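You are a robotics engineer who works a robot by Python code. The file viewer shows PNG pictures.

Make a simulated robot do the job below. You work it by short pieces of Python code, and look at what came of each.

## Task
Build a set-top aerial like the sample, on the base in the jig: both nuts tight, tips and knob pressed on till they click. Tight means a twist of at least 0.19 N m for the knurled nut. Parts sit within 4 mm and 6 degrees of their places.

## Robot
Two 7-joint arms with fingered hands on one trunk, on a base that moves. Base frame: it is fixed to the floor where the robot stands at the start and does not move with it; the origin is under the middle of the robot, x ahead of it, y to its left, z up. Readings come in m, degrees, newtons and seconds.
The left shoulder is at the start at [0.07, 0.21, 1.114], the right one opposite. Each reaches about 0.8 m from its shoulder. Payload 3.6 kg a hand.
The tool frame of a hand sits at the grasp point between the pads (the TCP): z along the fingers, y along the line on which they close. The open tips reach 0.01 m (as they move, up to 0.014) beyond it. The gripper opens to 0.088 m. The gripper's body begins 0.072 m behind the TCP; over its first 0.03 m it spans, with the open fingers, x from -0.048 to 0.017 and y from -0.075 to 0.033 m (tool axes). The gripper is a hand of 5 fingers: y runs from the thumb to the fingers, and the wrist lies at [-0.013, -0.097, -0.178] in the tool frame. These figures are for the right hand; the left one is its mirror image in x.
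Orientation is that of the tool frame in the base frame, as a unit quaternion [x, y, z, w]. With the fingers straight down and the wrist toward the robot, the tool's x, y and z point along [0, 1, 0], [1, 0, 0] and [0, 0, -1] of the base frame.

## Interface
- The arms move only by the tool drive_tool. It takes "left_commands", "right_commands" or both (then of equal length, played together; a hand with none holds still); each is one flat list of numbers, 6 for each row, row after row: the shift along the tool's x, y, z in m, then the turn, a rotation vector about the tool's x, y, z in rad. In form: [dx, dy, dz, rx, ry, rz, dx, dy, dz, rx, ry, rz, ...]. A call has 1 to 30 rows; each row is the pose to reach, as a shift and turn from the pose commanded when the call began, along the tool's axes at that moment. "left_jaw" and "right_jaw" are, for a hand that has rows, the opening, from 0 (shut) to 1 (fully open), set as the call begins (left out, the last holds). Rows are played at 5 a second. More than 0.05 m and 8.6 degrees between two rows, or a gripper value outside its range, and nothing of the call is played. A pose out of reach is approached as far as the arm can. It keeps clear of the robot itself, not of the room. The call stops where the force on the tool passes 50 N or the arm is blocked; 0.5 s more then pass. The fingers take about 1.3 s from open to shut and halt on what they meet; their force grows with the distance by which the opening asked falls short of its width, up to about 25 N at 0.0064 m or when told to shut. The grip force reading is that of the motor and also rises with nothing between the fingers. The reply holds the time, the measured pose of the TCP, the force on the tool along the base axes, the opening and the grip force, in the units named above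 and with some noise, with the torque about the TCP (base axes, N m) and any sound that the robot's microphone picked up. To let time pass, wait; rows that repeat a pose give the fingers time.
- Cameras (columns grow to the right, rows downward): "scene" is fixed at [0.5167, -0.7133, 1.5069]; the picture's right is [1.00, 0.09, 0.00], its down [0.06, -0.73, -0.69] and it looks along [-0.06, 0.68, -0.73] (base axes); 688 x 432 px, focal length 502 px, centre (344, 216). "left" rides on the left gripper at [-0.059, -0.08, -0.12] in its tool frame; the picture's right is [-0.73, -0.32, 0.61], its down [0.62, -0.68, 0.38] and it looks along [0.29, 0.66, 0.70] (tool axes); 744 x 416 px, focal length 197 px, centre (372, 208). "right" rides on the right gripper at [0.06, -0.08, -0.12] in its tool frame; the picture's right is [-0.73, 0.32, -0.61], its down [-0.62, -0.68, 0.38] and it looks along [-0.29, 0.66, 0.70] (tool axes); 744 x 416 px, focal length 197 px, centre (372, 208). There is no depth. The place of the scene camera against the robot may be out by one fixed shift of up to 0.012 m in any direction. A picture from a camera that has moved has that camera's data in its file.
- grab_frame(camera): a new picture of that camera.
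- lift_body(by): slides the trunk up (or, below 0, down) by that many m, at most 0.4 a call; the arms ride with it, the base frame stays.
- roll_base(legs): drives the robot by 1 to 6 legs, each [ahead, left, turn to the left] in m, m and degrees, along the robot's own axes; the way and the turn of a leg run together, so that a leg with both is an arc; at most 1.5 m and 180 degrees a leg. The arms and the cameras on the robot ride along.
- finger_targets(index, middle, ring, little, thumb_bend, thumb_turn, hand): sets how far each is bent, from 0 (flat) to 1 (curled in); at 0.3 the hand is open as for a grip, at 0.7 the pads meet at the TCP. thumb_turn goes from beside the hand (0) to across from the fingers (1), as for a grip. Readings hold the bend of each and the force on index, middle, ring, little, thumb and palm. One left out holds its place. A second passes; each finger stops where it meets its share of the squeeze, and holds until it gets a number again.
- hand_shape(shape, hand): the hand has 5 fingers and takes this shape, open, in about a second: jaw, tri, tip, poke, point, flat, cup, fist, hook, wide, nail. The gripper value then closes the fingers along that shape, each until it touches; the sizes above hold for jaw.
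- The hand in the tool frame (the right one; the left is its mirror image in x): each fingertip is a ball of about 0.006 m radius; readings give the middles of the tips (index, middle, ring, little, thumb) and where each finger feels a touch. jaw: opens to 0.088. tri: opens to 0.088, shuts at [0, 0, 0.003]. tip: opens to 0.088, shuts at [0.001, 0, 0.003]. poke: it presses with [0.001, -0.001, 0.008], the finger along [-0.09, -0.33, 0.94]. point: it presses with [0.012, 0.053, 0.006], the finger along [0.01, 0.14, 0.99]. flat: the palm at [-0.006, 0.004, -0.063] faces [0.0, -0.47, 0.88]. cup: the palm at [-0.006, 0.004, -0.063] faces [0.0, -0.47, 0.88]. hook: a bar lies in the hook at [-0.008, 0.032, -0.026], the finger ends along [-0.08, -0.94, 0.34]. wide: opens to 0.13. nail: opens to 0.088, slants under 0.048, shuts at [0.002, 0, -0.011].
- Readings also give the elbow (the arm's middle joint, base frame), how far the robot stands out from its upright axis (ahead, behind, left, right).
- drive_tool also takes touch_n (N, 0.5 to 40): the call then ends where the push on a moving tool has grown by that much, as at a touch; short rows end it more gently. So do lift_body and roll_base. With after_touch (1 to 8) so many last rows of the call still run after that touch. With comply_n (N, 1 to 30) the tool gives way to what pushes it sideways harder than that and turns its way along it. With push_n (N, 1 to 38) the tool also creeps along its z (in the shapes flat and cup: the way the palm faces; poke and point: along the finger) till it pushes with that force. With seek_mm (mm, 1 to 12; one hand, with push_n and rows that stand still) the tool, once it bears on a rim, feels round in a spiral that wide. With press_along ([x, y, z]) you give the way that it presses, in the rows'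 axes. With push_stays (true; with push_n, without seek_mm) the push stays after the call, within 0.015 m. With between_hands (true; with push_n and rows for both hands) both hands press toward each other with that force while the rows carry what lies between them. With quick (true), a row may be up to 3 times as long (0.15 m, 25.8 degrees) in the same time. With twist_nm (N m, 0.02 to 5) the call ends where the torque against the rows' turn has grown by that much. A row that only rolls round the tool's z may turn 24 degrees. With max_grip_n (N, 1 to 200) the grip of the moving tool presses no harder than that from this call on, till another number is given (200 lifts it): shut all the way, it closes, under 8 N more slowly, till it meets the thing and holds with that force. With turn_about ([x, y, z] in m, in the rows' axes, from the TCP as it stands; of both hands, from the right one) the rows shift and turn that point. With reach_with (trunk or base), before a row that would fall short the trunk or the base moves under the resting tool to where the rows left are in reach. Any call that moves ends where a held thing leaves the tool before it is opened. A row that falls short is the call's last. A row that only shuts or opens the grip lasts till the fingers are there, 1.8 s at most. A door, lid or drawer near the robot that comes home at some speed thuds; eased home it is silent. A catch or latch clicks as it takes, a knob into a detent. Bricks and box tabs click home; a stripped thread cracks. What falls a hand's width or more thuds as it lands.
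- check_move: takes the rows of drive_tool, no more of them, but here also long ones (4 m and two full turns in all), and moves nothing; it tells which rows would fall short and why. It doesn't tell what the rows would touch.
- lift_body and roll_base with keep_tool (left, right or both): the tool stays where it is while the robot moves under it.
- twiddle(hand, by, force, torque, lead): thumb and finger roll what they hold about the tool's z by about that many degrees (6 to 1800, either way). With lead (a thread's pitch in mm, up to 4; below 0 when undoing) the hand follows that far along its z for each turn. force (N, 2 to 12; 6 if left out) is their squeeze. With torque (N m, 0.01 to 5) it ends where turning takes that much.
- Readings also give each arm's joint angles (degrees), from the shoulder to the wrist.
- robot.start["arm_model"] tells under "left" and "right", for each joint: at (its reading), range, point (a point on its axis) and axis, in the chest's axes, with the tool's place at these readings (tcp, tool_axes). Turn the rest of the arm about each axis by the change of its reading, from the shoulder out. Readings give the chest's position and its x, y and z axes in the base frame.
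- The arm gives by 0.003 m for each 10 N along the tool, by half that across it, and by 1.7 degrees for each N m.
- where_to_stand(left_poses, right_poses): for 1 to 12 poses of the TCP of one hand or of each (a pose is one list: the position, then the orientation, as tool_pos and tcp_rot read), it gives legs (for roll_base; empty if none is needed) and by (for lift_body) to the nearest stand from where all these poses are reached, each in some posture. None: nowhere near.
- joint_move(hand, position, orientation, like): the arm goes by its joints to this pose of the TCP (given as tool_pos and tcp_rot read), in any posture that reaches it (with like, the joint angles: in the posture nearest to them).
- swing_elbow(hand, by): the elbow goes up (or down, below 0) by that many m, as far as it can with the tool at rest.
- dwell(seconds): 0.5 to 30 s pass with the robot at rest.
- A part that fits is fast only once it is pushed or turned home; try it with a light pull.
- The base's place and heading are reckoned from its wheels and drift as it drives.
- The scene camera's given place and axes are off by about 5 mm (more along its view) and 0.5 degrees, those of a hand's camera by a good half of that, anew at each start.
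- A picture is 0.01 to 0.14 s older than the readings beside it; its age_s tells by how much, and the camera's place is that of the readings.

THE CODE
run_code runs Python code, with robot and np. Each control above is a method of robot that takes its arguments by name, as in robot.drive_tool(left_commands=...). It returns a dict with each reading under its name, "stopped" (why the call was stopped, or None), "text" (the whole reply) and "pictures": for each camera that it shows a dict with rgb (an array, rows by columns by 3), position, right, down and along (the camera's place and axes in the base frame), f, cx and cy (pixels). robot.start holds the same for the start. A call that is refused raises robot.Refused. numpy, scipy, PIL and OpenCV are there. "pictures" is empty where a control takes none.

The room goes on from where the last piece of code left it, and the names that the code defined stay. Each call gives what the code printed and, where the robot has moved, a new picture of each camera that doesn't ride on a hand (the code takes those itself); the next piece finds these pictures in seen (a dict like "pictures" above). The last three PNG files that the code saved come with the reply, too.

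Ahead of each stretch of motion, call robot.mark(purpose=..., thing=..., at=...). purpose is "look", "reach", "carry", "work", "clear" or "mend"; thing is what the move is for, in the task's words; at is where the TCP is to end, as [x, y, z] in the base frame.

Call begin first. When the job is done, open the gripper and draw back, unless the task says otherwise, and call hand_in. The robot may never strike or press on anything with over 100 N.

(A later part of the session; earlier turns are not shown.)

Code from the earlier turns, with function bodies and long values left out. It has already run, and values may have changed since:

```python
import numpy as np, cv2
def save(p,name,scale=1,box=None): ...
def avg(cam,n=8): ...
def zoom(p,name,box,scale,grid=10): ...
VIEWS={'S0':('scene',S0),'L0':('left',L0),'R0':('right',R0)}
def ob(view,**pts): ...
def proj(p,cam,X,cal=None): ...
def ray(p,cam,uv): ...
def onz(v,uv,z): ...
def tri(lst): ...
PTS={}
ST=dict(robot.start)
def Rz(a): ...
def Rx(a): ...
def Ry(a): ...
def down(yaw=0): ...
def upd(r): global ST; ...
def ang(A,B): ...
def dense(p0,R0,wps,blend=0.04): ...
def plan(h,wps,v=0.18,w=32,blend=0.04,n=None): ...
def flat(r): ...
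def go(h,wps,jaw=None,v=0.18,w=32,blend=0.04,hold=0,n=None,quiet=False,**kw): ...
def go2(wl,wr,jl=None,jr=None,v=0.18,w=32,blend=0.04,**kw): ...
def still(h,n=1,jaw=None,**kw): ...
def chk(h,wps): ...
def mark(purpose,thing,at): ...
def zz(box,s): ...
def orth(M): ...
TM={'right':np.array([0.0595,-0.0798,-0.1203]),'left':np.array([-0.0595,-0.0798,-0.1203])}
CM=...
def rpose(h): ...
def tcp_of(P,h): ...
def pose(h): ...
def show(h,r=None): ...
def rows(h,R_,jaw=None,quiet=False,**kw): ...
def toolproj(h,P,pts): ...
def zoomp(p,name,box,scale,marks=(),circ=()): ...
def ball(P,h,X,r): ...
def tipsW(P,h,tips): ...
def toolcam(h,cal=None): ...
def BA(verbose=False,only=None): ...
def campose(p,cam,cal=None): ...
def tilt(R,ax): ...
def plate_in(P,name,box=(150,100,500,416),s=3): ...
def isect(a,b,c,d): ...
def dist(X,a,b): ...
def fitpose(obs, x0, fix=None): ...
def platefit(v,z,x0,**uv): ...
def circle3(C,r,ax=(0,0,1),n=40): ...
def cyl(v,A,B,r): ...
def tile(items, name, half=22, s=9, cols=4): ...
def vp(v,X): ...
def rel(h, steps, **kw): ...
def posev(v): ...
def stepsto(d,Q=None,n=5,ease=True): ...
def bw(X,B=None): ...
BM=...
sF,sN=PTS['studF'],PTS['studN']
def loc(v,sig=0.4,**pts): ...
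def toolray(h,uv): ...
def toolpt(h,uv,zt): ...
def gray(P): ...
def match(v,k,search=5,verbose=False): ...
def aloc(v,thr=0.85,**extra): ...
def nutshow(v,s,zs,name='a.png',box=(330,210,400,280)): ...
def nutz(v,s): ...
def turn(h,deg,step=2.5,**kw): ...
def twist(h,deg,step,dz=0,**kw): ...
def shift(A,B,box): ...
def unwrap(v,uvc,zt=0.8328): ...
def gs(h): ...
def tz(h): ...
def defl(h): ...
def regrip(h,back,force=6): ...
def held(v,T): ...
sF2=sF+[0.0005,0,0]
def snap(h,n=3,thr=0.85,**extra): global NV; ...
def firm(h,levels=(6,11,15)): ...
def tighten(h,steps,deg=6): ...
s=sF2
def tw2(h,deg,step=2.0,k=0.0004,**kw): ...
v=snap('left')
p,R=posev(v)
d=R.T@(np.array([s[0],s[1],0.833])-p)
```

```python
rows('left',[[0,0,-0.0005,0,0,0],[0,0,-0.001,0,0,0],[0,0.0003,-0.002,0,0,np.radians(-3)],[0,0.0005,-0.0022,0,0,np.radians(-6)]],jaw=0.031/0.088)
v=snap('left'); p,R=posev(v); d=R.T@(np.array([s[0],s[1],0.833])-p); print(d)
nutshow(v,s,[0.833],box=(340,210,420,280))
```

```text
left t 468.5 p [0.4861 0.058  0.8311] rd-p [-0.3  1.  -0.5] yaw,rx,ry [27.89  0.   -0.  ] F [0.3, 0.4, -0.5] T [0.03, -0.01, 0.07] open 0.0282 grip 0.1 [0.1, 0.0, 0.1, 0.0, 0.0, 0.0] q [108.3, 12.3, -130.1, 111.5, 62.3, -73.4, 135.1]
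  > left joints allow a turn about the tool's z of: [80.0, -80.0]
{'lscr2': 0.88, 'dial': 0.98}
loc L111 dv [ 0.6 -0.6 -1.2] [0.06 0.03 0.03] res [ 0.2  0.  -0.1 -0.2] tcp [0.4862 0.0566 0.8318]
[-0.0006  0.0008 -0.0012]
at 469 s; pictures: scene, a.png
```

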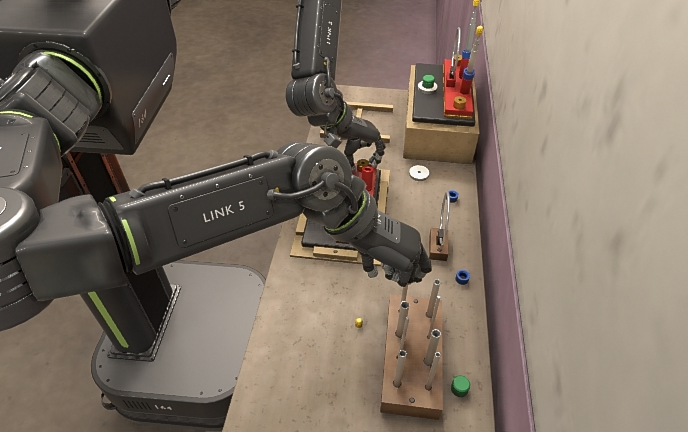

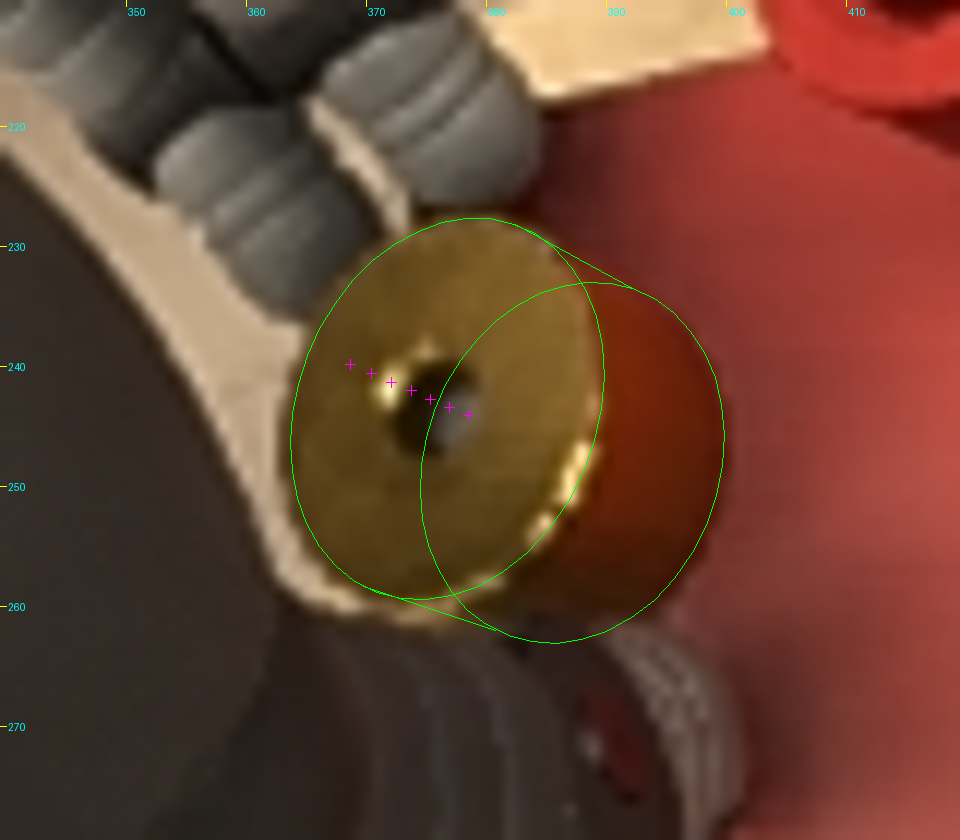

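```python
mark('work','far knurled nut',[0.4872,0.0564,0.8315])
print(firm('left'))
zoom(avg('left',2),'a.png',(330,200,430,300),8)
```

```text
t 470.4 F [-1.1, -3.8, 0.0] mean [-0.3, -0.91, 0.21] T [0.01, 0.04, 0.04] open 0.0155 grip 6.3 [3.0, 2.5, 0.0, 0.0, 7.2, 0.0] [[-0.0076, 0.0138, 0.0039], [0.0065, 0.0139, 0.0029], [-0.0004, -0.0162, 0.0029]] [[-0.005, 0.01, 0.0041], [0.0057, 0.0096, 0.0034], None, None, [0.0011, -0.0118, 0.0026]]
t 471.1 F [-1.2, -3.0, -0.1] mean [-1.17, -1.98, -0.07] T [-0.01, 0.01, 0.02] open 0.0148 grip 11.0 [4.6, 5.2, 0.0, 0.0, 11.6, 0.1] [[-0.0084, 0.0129, 0.0034], [0.0065, 0.0139, 0.0029], [-0.0004, -0.0162, 0.0029]] [[-0.0061, 0.01, 0.0034], [0.0055, 0.01, 0.0028], None, None, [0.0009, -0.0119, 0.0024]]
t 471.8 F [-1.4, -2.5, 0.2] mean [-1.23, -2.01, 0.0] T [0.01, 0.03, -0.02] open 0.0146 grip 15.0 [6.7, 6.9, 0.0, 0.1, 15.2, 0.0] [[-0.0075, 0.0128, 0.0041], [0.0065, 0.0139, 0.0029], [-0.0004, -0.0162, 0.0029]] [[-0.005, 0.0098, 0.0044], [0.0061, 0.0099, 0.0033], None, None, [0.0006, -0.0117, 0.0033]]
True
at 472 s; pictures: scene, a.png
```

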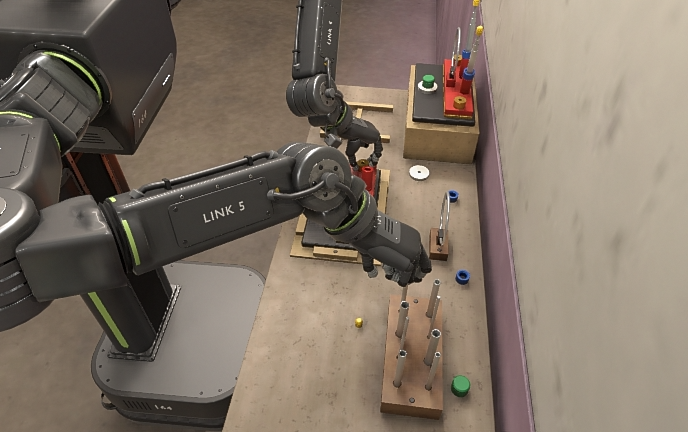

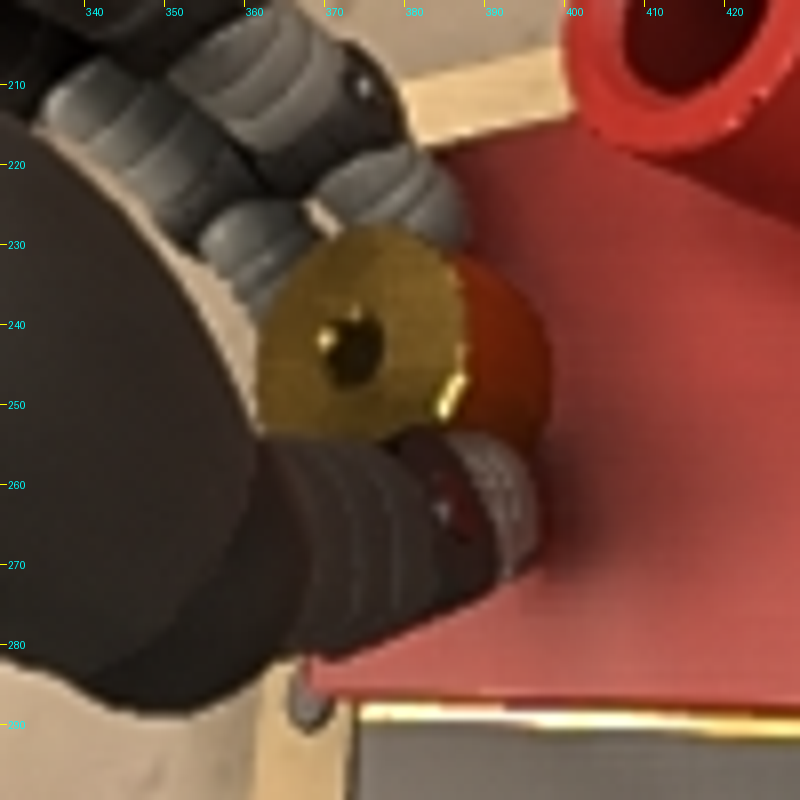

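```python
r=tw2('left',6,k=0.0001,twist_nm=0.28,max_grip_n=18)
for i in range(3):
    if r['stopped'] or tz('left')>0.22 or ST['left_opening']<0.011 or np.hypot(*ST['left_wrist_force'][:2])>6: break
    r=tw2('left',6,k=0.0003,twist_nm=0.25)
zoom(avg('left',2),'a.png',(330,200,430,300),8)
```

```text
yaw 22.0 F [-2.6, -2.2, -0.1] T [-0.03, 0.01, 0.07] open 0.0137 [8.2, 7.6, 0.1, 0.0, 19.3, 0.0] [[-0.0072, 0.0133, 0.003], [0.0081, 0.013, 0.0031], [-0.0018, -0.0167, 0.0024]] None defl 2.2 []
yaw 16.1 F [0.2, -1.8, 0.1] T [0.01, -0.03, 0.19] open 0.0138 [9.1, 9.1, 0.0, 0.1, 19.9, 0.1] [[-0.0072, 0.0133, 0.003], [0.0081, 0.013, 0.0031], [-0.002, -0.0149, 0.0022]] None defl 2.4 []
yaw 10.5 F [-1.4, -2.7, -0.1] T [-0.01, -0.04, 0.23] open 0.0136 [8.5, 9.8, 0.0, 0.0, 20.8, 0.1] [[-0.0072, 0.0133, 0.003], [0.0081, 0.013, 0.0031], [-0.002, -0.0149, 0.0022]] None defl 2.4 []
at 475 s; pictures: scene, a.png
```

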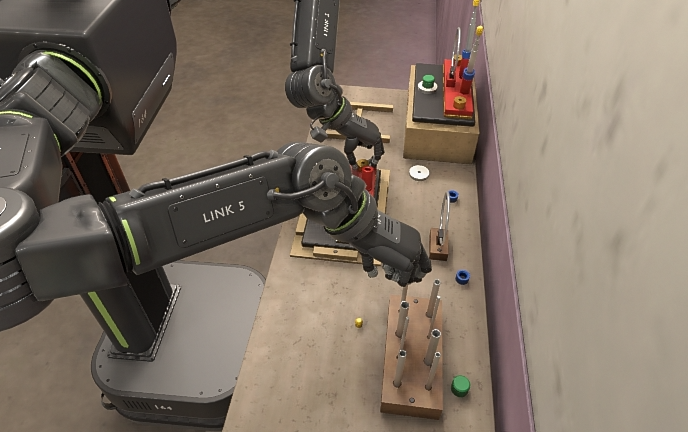

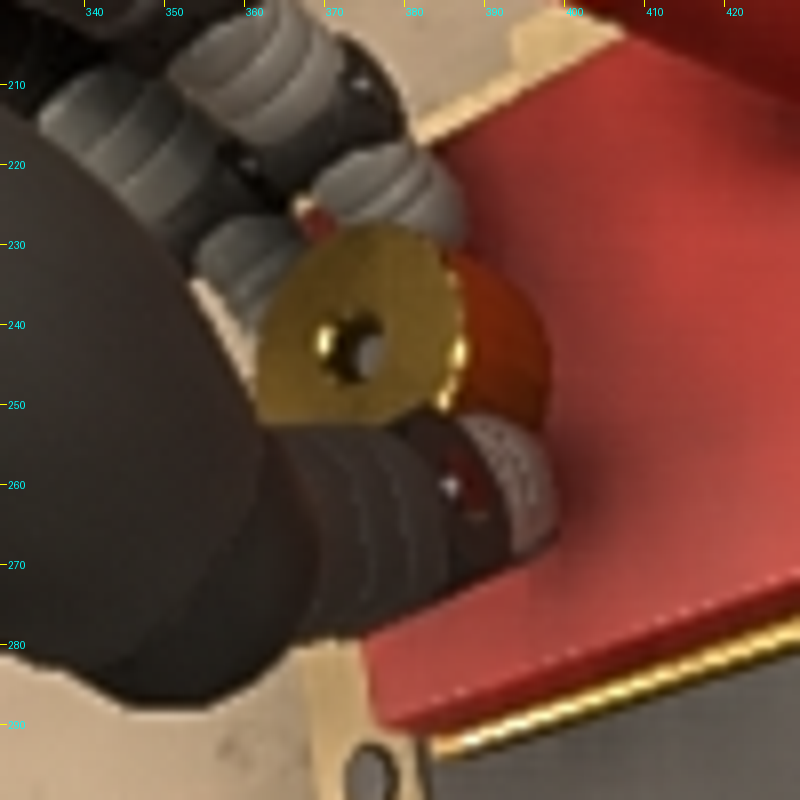

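```python
r=tw2('left',7,k=0.0003,twist_nm=0.15)
r=upd(robot.dwell(seconds=0.5)); gs('left')
```

```text
yaw 3.5 F [-1.7, 1.2, -0.7] T [0.0, -0.02, 0.27] open 0.0142 [8.5, 13.0, 0.0, 0.0, 21.7, 0.0] [[-0.0072, 0.0133, 0.003], [0.0069, 0.0138, 0.0031], [-0.0011, -0.0156, 0.0031]] None defl 1.0 []
t 476.9 F [4.5, 7.2, 0.0] mean [2.28, 4.32, -0.4] T [-0.06, -0.07, 0.02] open 0.0114 grip 17.9 [9.1, 5.0, 0.0, 0.0, 15.3, 0.0] [[-0.0076, 0.0119, 0.0035], [0.0068, 0.011, 0.0024], [0.0146, -0.003, -0.0033]] [[-0.0071, 0.0089, 0.0031], [0.0055, 0.0068, 0.0026], None, None, [0.0093, -0.0031, -0.0031]]
at 477 s; pictures: scene
```

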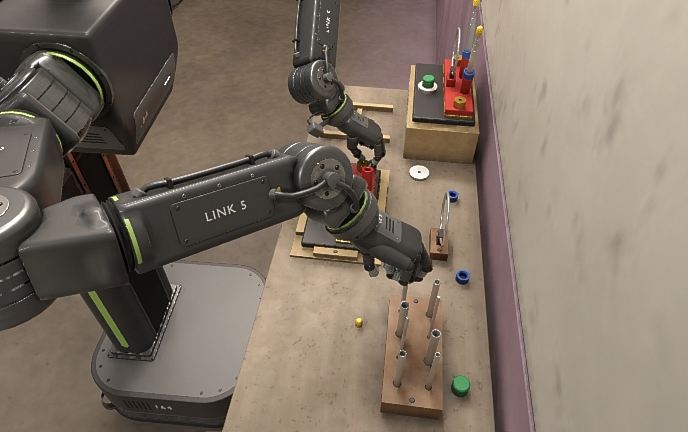

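```python
print(r['text']); print([k for k in r if not k.startswith(('left_','right_'))])
zoom(avg('left',2),'a.png',(330,200,430,300),8)
```

```text
time_s: 476.9
left_tool_pos: [0.4878, 0.06, 0.8298]
left_tcp_rot: [0.687, 0.727, -0.001, 0.001]
left_wrist_force: [4.5, 7.2, 0.0]
left_mean force: [2.28, 4.32, -0.4]
left_wrist_torque: [-0.06, -0.07, 0.02]
left_opening: 0.0114
left_finger_force: 17.9
left_shape: tri
left_bend: [0.65, 0.67, 1.0, 1.0, 0.66, 1.0]
left_finger forces: [9.1, 5.0, 0.0, 0.0, 15.3, 0.0]
left_fingertips: [[-0.0076, 0.0119, 0.0035], [0.0068, 0.011, 0.0024], [0.0207, -0.0038, -0.055], [0.031, -0.0048, -0.059], [0.0146, -0.003, -0.0033]]
left_touch: [[-0.0071, 0.0089, 0.0031], [0.0055, 0.0068, 0.0026], -, -, [0.0093, -0.0031, -0.0031]]
left_joint angles: [107.4, 21.2, -129.9, 117.2, 47.9, -63.3, 116.5]
left_elbow: [0.3566, 0.298, 1.1827]
right_tool_pos: [0.5416, -0.3072, 0.965]
right_tcp_rot: [0.704, 0.71, 0.001, 0.001]
right_wrist_force: [0.5, 0.0, 0.5]
right_mean force: [-0.22, 0.11, 0.39]
right_wrist_torque: [-0.02, 0.02, 0.05]
right_opening: 0.0334
right_finger_force: 0.0
right_shape: tri
right_bend: [0.55, 0.55, 0.95, 0.97, 0.55, 1.0]
right_finger forces: [0.0, 0.1, 0.0, 0.1, 0.0, 0.0]
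right_fingertips: [[0.0064, 0.023, 0.003], [-0.0068, 0.0235, 0.0043], [-0.0213, -0.0061, -0.0464], [-0.0298, -0.0071, -0.0517], [0.0001, -0.0227, 0.0019]]
right_joint angles: [123.5, 66.9, -124.8, 111.0, 72.6, -55.1, 49.7]
right_elbow: [0.1987, -0.4815, 1.1781]
trunk travel left (down, up): [-0.65, 0.29]
robot x, y, heading: [-0.0022, 0.0001, 0.1]
stands out: [0.594, 0.267, 0.371, 0.557]
chest position: [0.0036, 0.0002, 1.1131]
chest axes: [[1.0, 0.0003, -0.0039], [-0.0003, 1.0, -0.0001], [0.0039, 0.0001, 1.0]]
['stopped', 'text', 'time_s', 'trunk travel left (down, up)', 'robot x, y, heading', 'stands out', 'chest position', 'chest axes', 'pictures']
at 477 s; pictures: a.png
```

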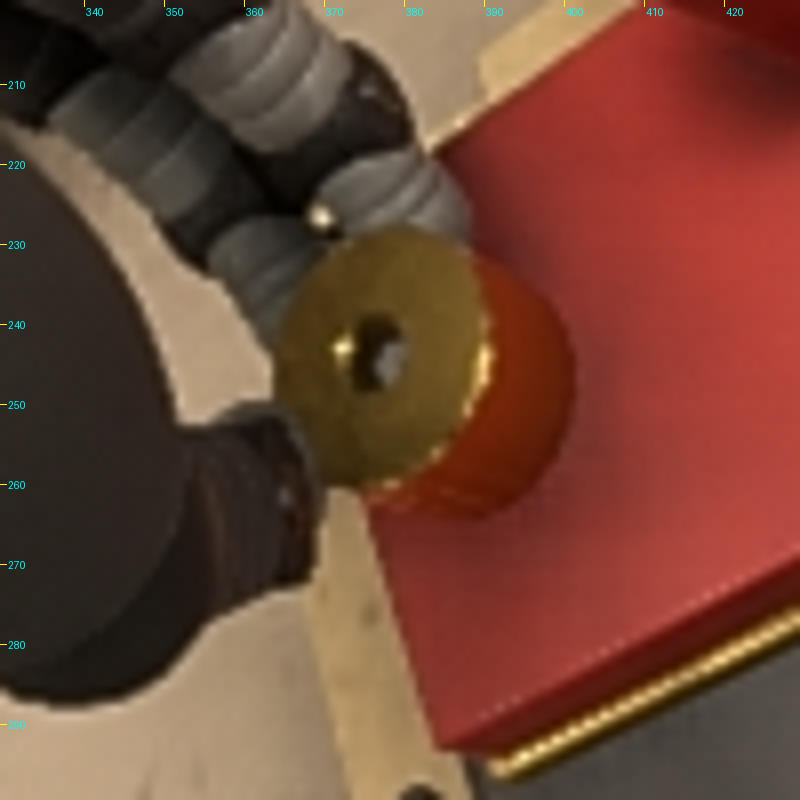

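```python
mark('clear','far knurled nut',[0.492,0.062,0.86])
rows('left',[[0.002,0.002,0,0,0,0],[0.004,0.005,-0.001,0,0,0],[0.006,0.008,-0.005,0,0,0],[0.006,0.008,-0.014,0,0,0],[0.006,0.008,-0.026,0,0,0]],max_grip_n=1.5)
v=snap('left'); nutshow(v,s,[0.833],box=(350,200,450,300))
```

```text
left t 478.6 p [0.4935 0.0603 0.8514] rd-p [-0.6  1.8  1.1] yaw,rx,ry [ 2.93 -0.01 -0.01] F [-0.4, 0.4, -0.5] T [-0.04, 0.03, -0.02] open 0.0088 grip 1.7 [0.1, 0.0, 0.0, 0.1, 0.1, 0.0] q [107.3, 24.8, -125.8, 117.4, 50.2, -64.9, 110.7]
STOPPED stopped in row 5 (left hand): the held thing left the tool; the commanded pose is now the measured one
  > left joints allow a turn about the tool's z of: [50.0, -100.0]
  > stopped in row 5 (left hand): the held thing left the tool; the commanded pose is now the measured one
{'scrF': 0.96, 'lscr2': 0.91}
loc L112 dv [-0.2  1.2 -0. ] [-0.05 -0.01  0.02] res [-0.   0.1  0.   0.1] tcp [0.4924 0.0613 0.8511]
at 479 s; pictures: scene, a.png
```

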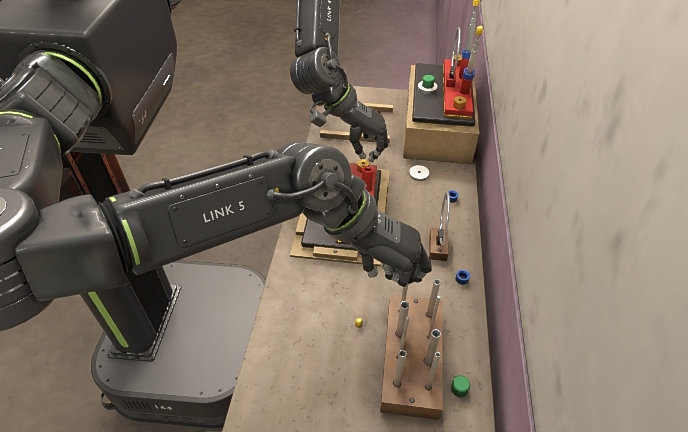

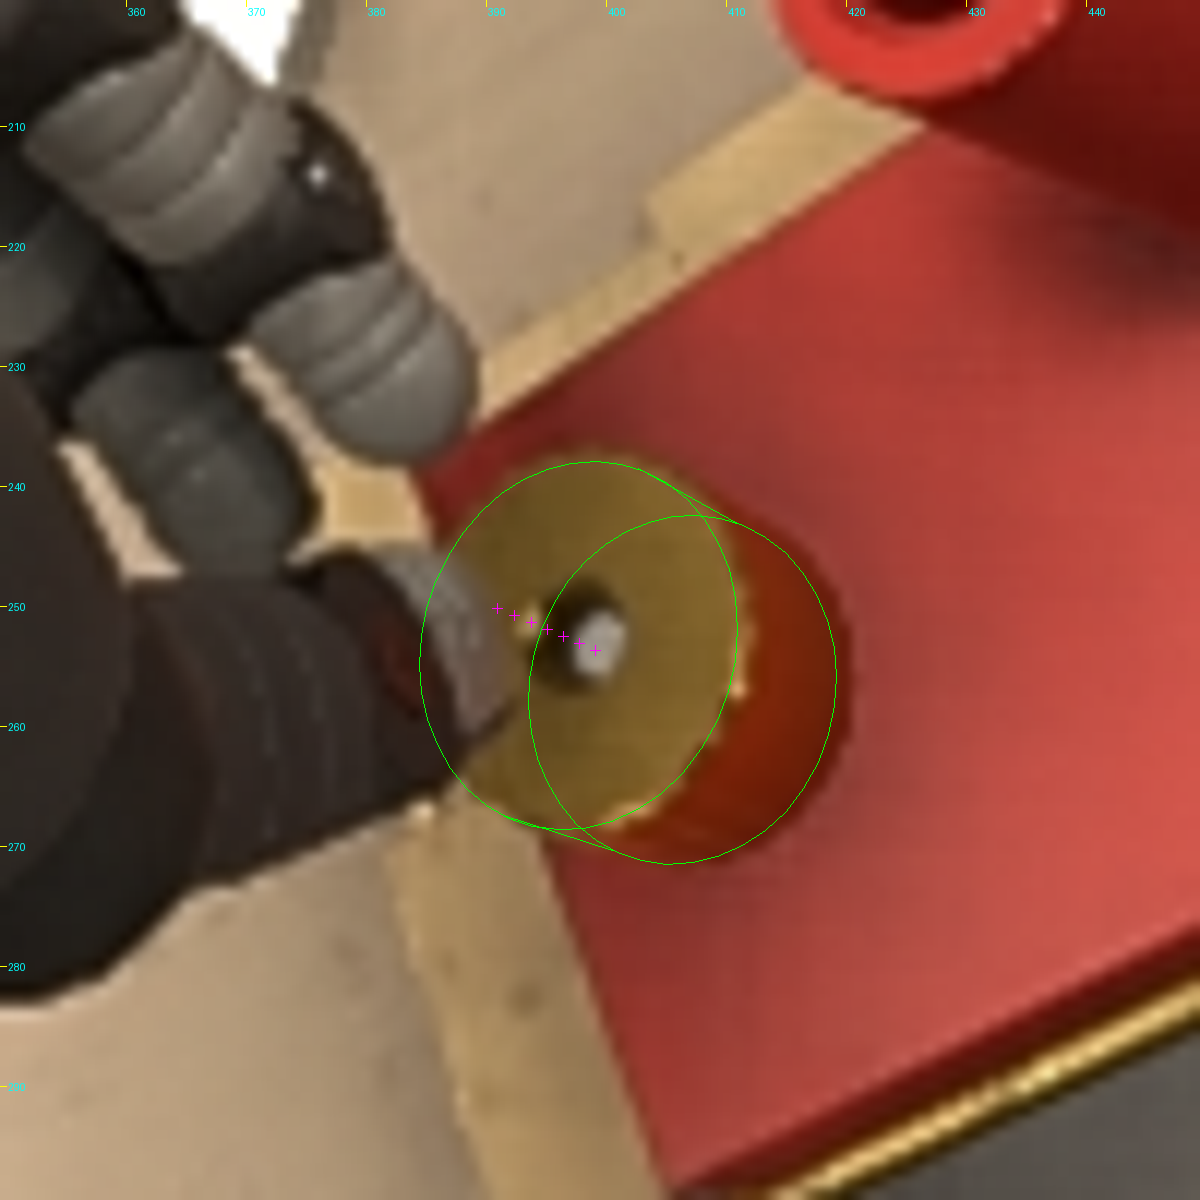

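```python
save(VIEWS[v][1],'a.png',2)
S=avg('scene',6); zoom(S,'b.png',(400,0,500,130),8)
print(list(VIEWS.keys()))
print(BM)
```

```text
['S0', 'L0', 'R0', 'S1', 'L1', 'R1', 'R2', 'R4', 'R7', 'S2', 'R8', 'R9', 'R10', 'R11', 'R12', 'S3', 'R14', 'R15', 'R16', 'R17', 'L2', 'S4', 'R18', 'L3', 'R19', 'L4', 'R20', 'L5', 'L6', 'S5', 'L7', 'S6', 'L8', 'L9', 'L10', 'R21', 'R22', 'R23', 'S7', 'R24', 'R25', 'R26', 'S8', 'R27', 'R28', 'S9', 'R29', 'R30', 'R31', 'R32', 'R33', 'R34', 'R35', 'R36', 'R37', 'R38', 'R39', 'S10', 'R40', 'R41', 'L11', 'S11', 'L12', 'L13', 'L101', 'L102', 'L103', 'L104', 'L105', 'L106', 'L107', 'L108', 'L109', 'L110', 'L111', 'L112']
{'h1': (0, -0.085, 0), 'h2': (0, 0.085, 0), 'c1': (0.028, -0.1, 0), 'c2': (-0.028, -0.1, 0), 'c3': (-0.028, 0.1, 0), 'c4': (0.028, 0.1, 0), 's1': (0.0133, -0.0382, 0.0413), 's2': (0.0133, 0.0382, 0.0413)}
at 479 s; pictures: a.png, b.png
```

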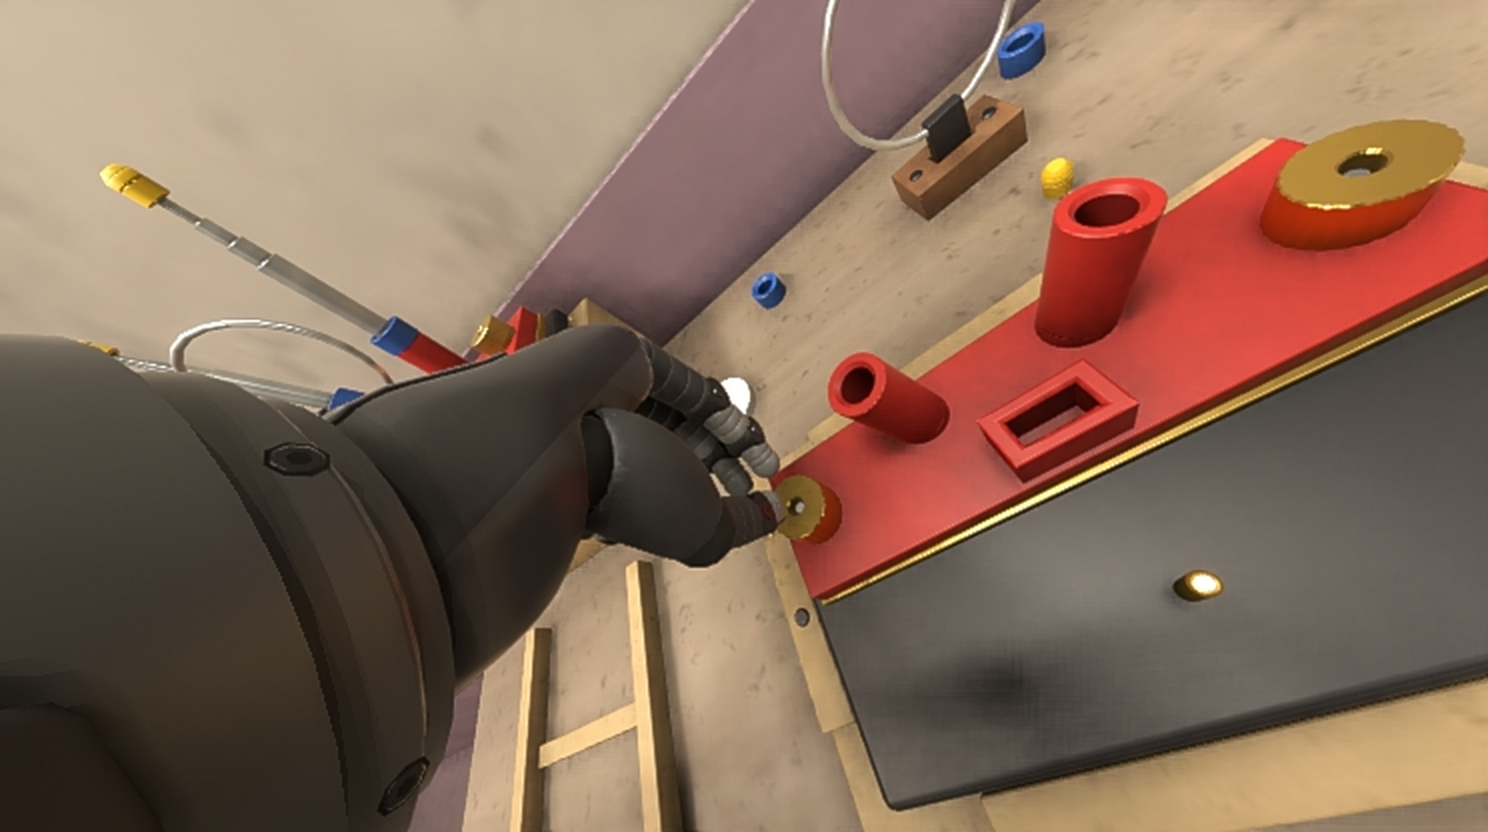

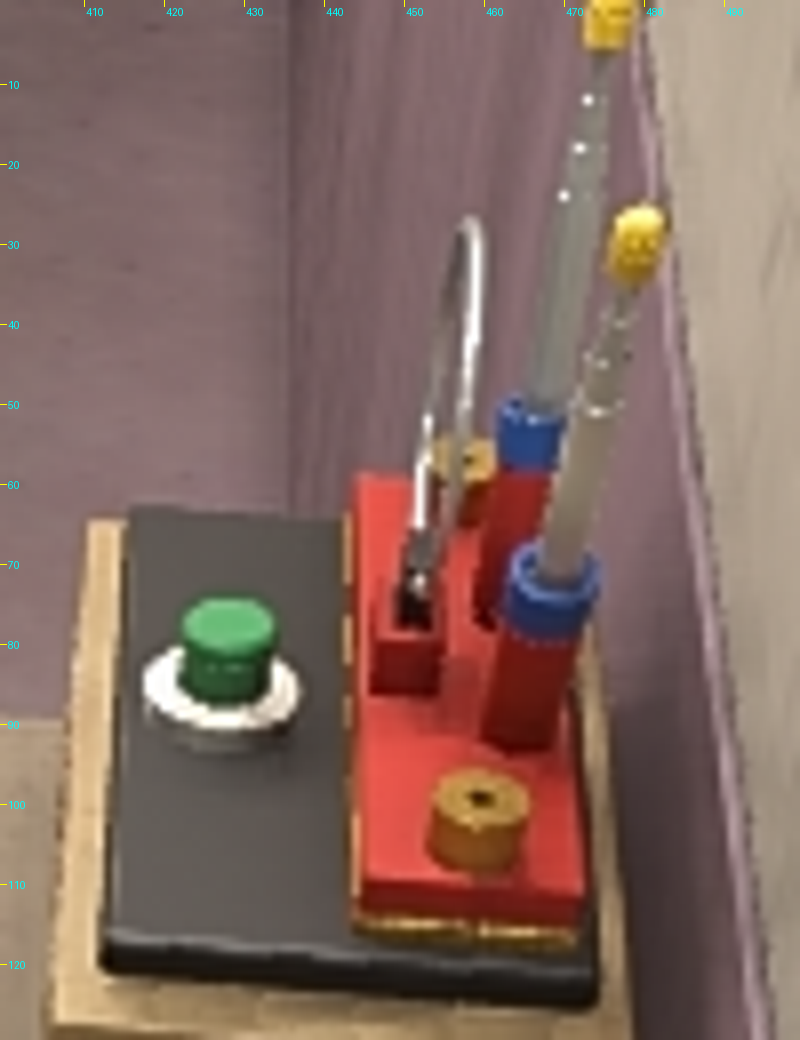

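```python
VIEWS['S12']=('scene',S)
P=avg('left',8)
zoom(P,'a.png',(40,70,260,200),6)
zoom(S,'b.png',(455,15,495,100),12)
```

```text
at 479 s; pictures: a.png, b.png
```

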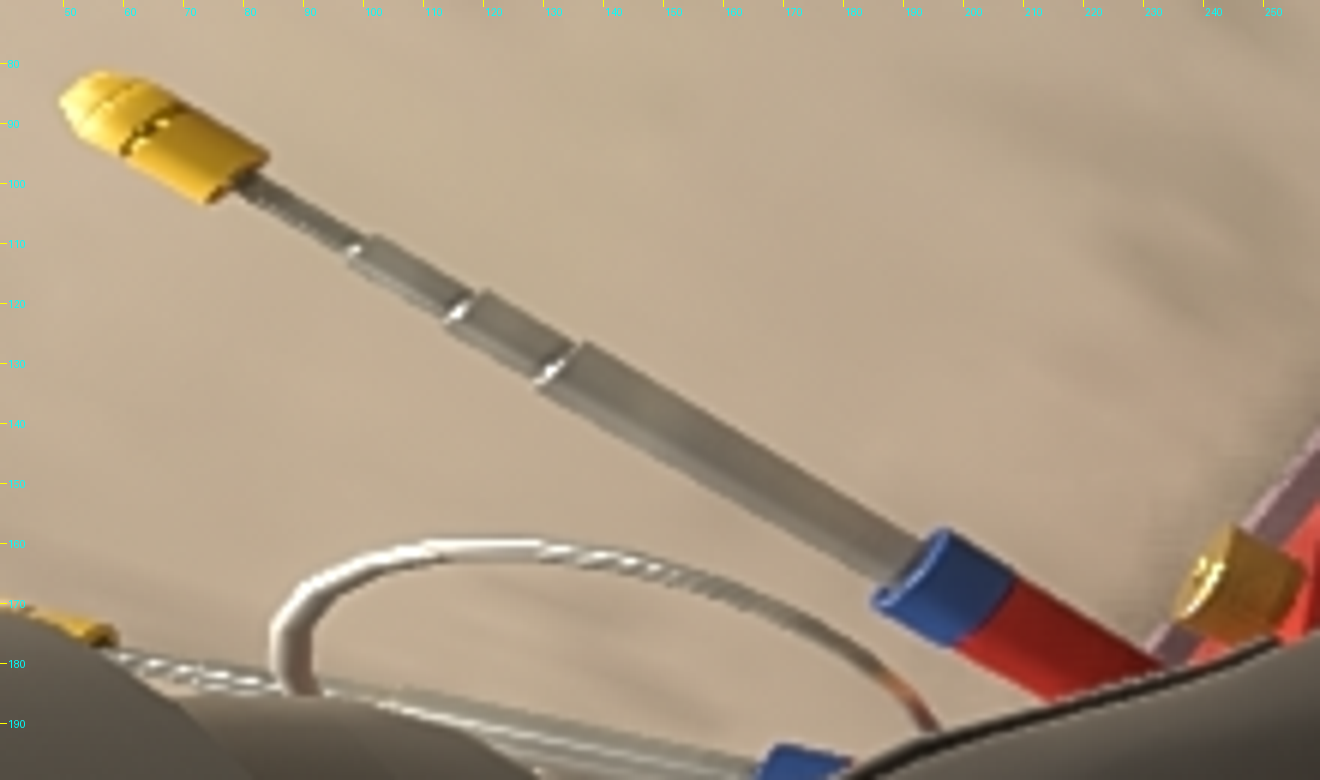

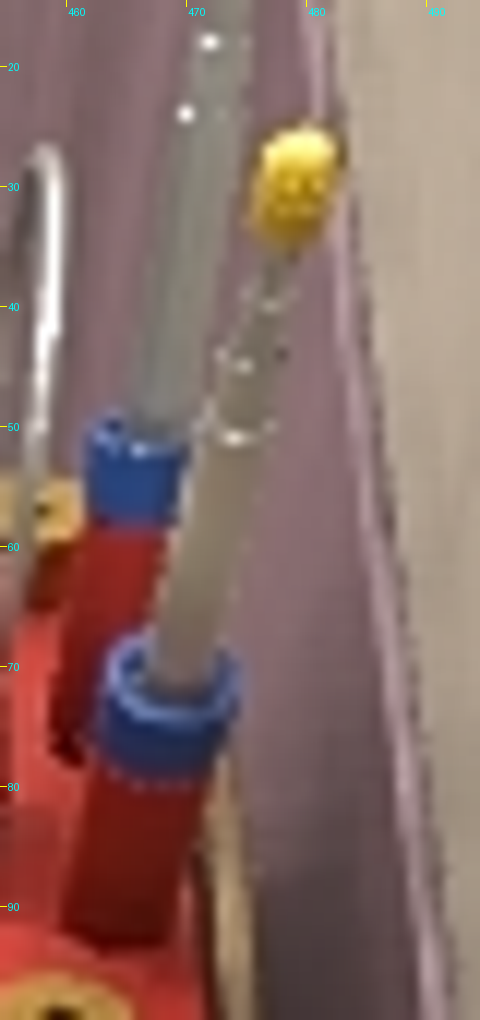

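```python
pairs={'coltop':((191.2,164.2),(469.5,71.5)),'s1':((133.3,130.3),(474.8,49.8)),'s2':((117.5,120.7),(476.0,44.5)),'s3':((100.5,111.3),(477.0,38.8)),'tipb':((79.3,99.3),(478.5,33.0)),'tiptop':((51.5,84.5),(480.0,27.0))}
X={k:tri([('L112',a),('S12',b)]) for k,(a,b) in pairs.items()}
for k,x in X.items(): print(k,x,np.round(vp('L112',x)-pairs[k][0],1),np.round(vp('S12',x)-pairs[k][1],1), round(np.linalg.norm(x-X['coltop'])*1000,1))
ax=X['tiptop']-X['coltop']; ax/=np.linalg.norm(ax); print(ax,np.degrees(np.arccos(ax[2])))
zoomp(P,'a.png',(40,70,260,200),6,[],cyl('L112',X['coltop'],X['s1'],0.006)+cyl('L112',X['s1'],X['s2'],0.0047)+cyl('L112',X['s2'],X['s3'],0.0034)+cyl('L112',X['s3'],X['tipb'],0.002)+cyl('L112',X['tipb'],X['tiptop'],0.0055)+cyl('L112',X['coltop'],X['coltop']-ax*0.012,0.011))
```

```text
coltop [0.6899 0.2219 0.9528] [ 0.5 -0.1] [-0.1 -0.2] 0.0
s1 [0.6892 0.21   1.0069] [ 0.7 -0. ] [-0.1 -0.2] 55.5
s2 [0.6891 0.2072 1.0191] [ 0.2 -0. ] [-0.  -0.1] 67.9
s3 [0.6888 0.2056 1.031 ] [-0.6  0. ] [0.1 0.2] 79.9
tipb [0.6888 0.2032 1.044 ] [-0.4  0. ] [0.1 0.1] 93.2
tiptop [0.6881 0.2    1.0581] [1.3 0. ] [-0.2 -0.3] 107.6
[-0.0171 -0.203   0.979 ] 11.7561062526154
at 479 s; pictures: a.png
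```

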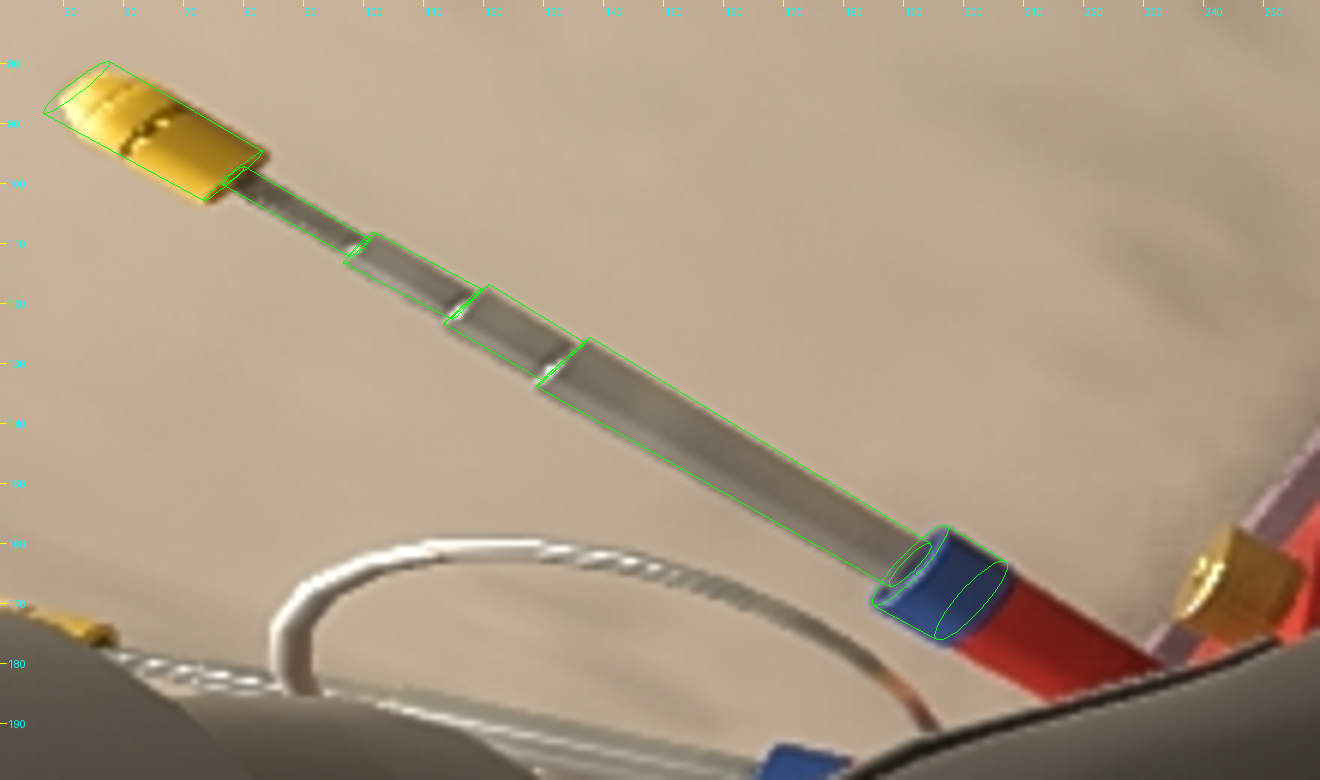

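```python
yawB=np.degrees(np.arctan2(-(sF2[0]-sN[0]),sF2[1]-sN[1])); print('yaw',yawB)
RBk=Rz(yawB); CB=(sF2+sN)/2; CB[2]=0.817
SK={'N':CB+RBk@np.array(BM['s1']),'F':CB+RBk@np.array(BM['s2'])}
AX={'N':RBk@np.array([0,-np.sin(np.radians(12)),np.cos(np.radians(12))]),'F':RBk@np.array([0,np.sin(np.radians(12)),np.cos(np.radians(12))])}
print(SK,AX)
def sockshow(v,k,name,half=45,scale=8,extra=()):
    c=vp(v,SK[k]-AX[k]*0.012); box=(int(c[0]-half),int(c[1]-half),int(c[0]+half),int(c[1]+half))
    cam,P=VIEWS[v]
    zoomp(P,name,box,scale,[vp(v,SK[k])],cyl(v,SK[k],SK[k]-AX[k]*0.04,0.011)+[proj(P,cam,circle3(SK[k],0.0078,AX[k]))]+list(extra))
sockshow('L112','F','a.png'); sockshow('L112','N','b.png',55); sockshow('L107','F','c.png')
```

```text
yaw -2.5062705527664066
{'N': array([ 0.4951, -0.067 ,  0.8583]), 'F': array([0.4984, 0.0093, 0.8583])} {'N': array([-0.0091, -0.2077,  0.9781]), 'F': array([0.0091, 0.2077, 0.9781])}
at 479 s; pictures: a.png, b.png, c.png
```

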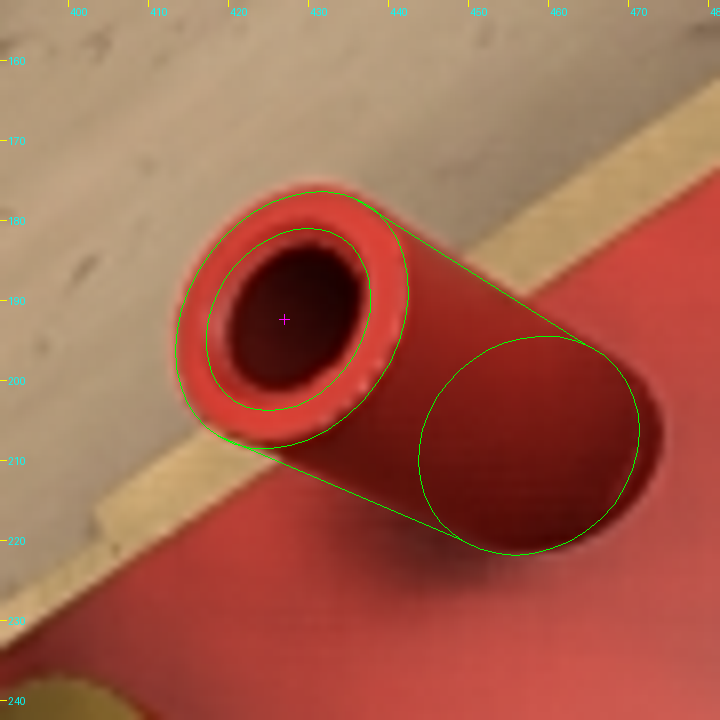

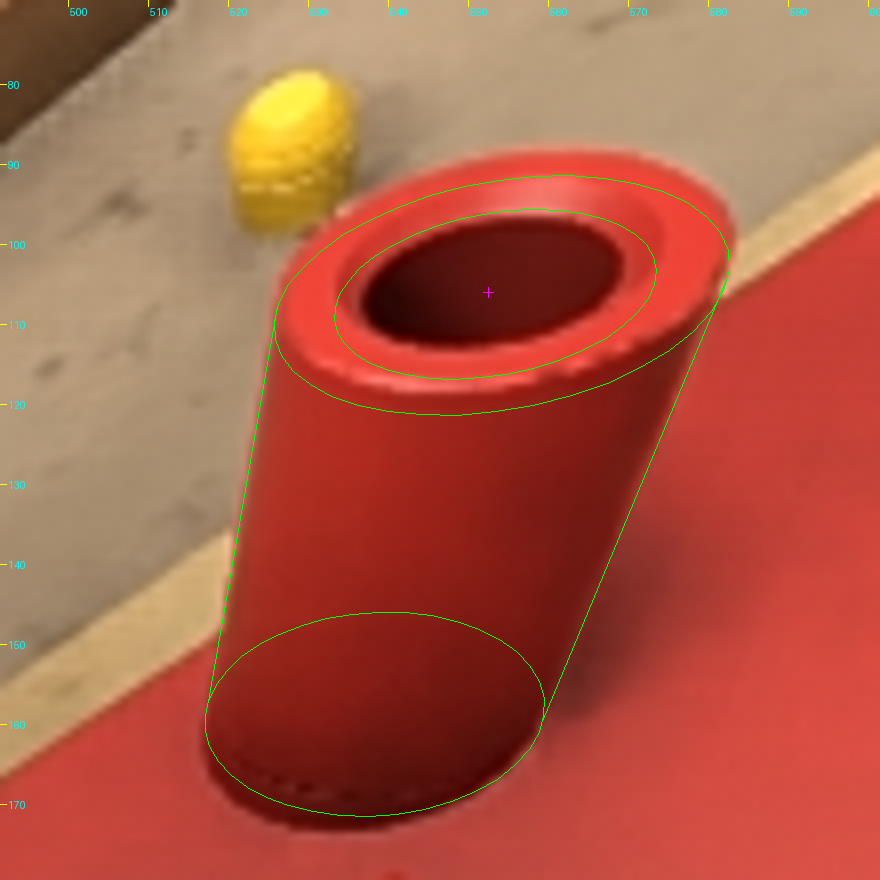

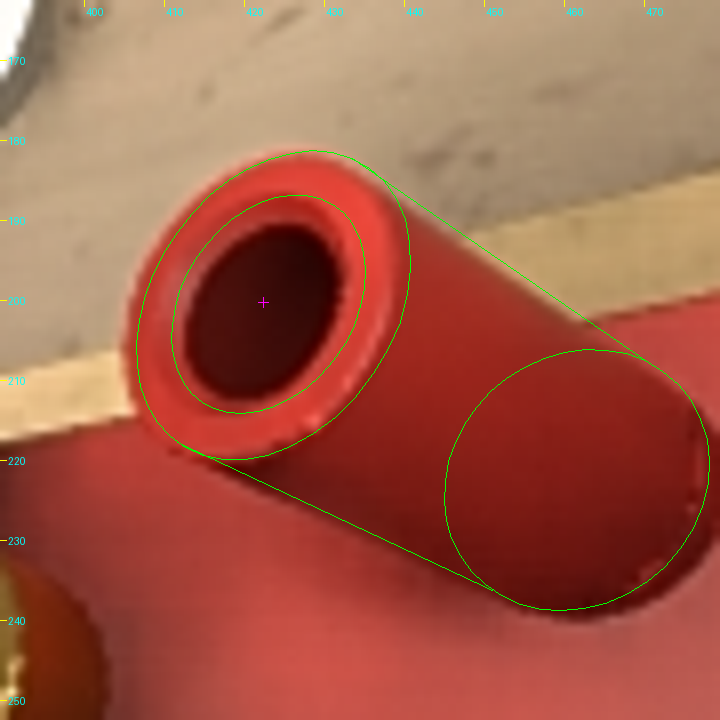

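```python
D=PTS['dial']
items=[]
for vv in ['L107','L109','L101','L13','L12','L11','S12','L2']:
    c=vp(vv,D)
    if 25<c[0]<720 and 25<c[1]<390: items.append((vv,c,cyl(vv,[D[0],D[1],0.786],[D[0],D[1],0.780],0.02)))
tile(items,'a.png',half=24,s=8)
for yw in (0,10): chk('right',[(np.array([0.55,-0.1,0.97]),down(yw)),(np.array([0.604,0.094,0.9]),down(yw)),(np.array([0.604,0.094,0.78]),down(yw))])
```

```text
right right hand would fall short: row 3 (row 3: the arm would meet the other arm; short by 0.037 m and 0.0 degrees; the last pose is in reach with the trunk moved by -0.05 m; with reach_with the robot looks for a place from which the rows are in reach)
right fingertips at the last pose, as now bent (base frame): [[0.629, 0.102, 0.779], [0.629, 0.088, 0.778], [0.6, 0.074, 0.828], [0.599, 0.064, 0.834], [0.583, 0.095, 0.78]]
right right hand would fall short: row 3 (row 3: the arm would meet the other arm; short by 0.033 m and 0.0 degrees; the last pose is in reach with the trunk moved by -0.05 m; with reach_with the robot looks for a place from which the rows are in reach)
right fingertips at the last pose, as now bent (base frame): [[0.628, 0.106, 0.779], [0.63, 0.092, 0.778], [0.604, 0.073, 0.828], [0.605, 0.063, 0.834], [0.584, 0.091, 0.78]]
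at 479 s; pictures: scene, a.png
```

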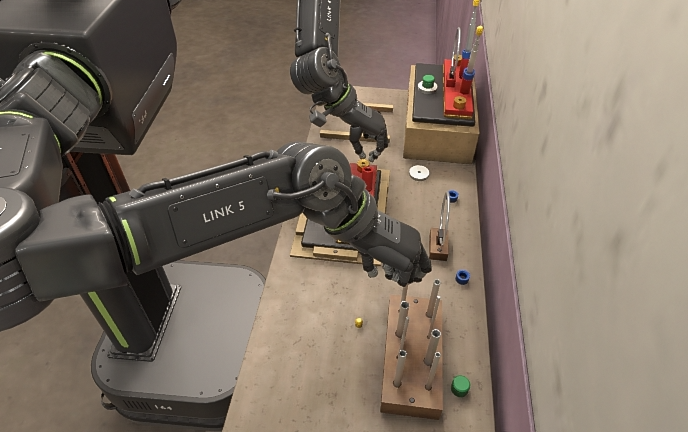

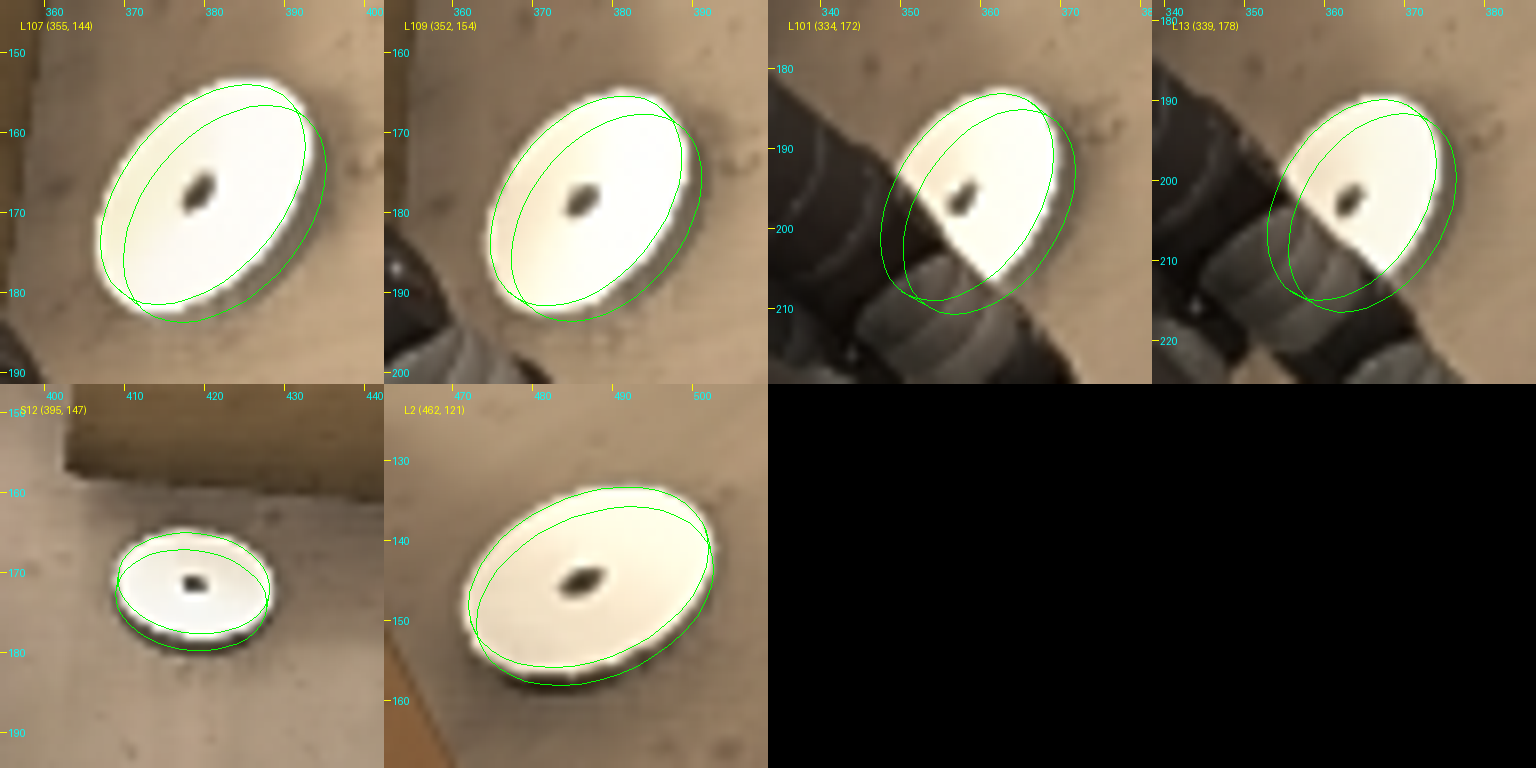

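```python
chk('left',[(np.array([0.49,0.09,0.90]),down(0)),(np.array([0.41,0.27,0.94]),down(-55))])
for yw in (-30,-40,-50): chk('right',[(np.array([0.46,-0.1,0.97]),down(yw/2)),(np.array([0.4196,-0.2,0.88]),down(yw)),(np.array([0.4196,-0.2,0.80]),down(yw))])
def fakecam(h,p,R):
    return dict(position=p+R@TM[h],right=R@CM[h][:,0],down=R@CM[h][:,1],along=R@CM[h][:,2],f=196.7,cx=372.,cy=208.)
Pf=fakecam('left',np.array([0.41,0.27,0.94]),down(-55)); print(Pf['position'])
print(proj(Pf,'left',np.array([SK['N'],SK['F'],SK['N']+AX['N']*0.11,SK['F']+AX['F']*0.11,PTS['spin']])))
```

```text
left every row is in reach
left fingertips at the last pose, as now bent (base frame): [[0.408, 0.262, 0.937], [0.42, 0.27, 0.937], [0.423, 0.29, 0.987], [0.43, 0.296, 0.993], [0.405, 0.279, 0.938]]
right every row is in reach
right fingertips at the last pose, as now bent (base frame): [[0.445, -0.204, 0.799], [0.438, -0.216, 0.798], [0.406, -0.214, 0.847], [0.4, -0.222, 0.853], [0.402, -0.187, 0.799]]
right every row is in reach
right fingertips at the last pose, as now bent (base frame): [[0.444, -0.208, 0.799], [0.435, -0.219, 0.798], [0.403, -0.211, 0.847], [0.396, -0.218, 0.853], [0.404, -0.184, 0.799]]
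right every row is in reach
right fingertips at the last pose, as now bent (base frame): [[0.442, -0.212, 0.799], [0.431, -0.221, 0.798], [0.401, -0.208, 0.847], [0.393, -0.213, 0.853], [0.407, -0.181, 0.799]]
[0.3155 0.3012 1.0603]
[[391.5481  84.6538]
 [385.2187 114.4433]
 [357.3989  19.4871]
 [338.9139  71.4854]
 [436.2763  95.9582]]
at 479 s; pictures: scene
```

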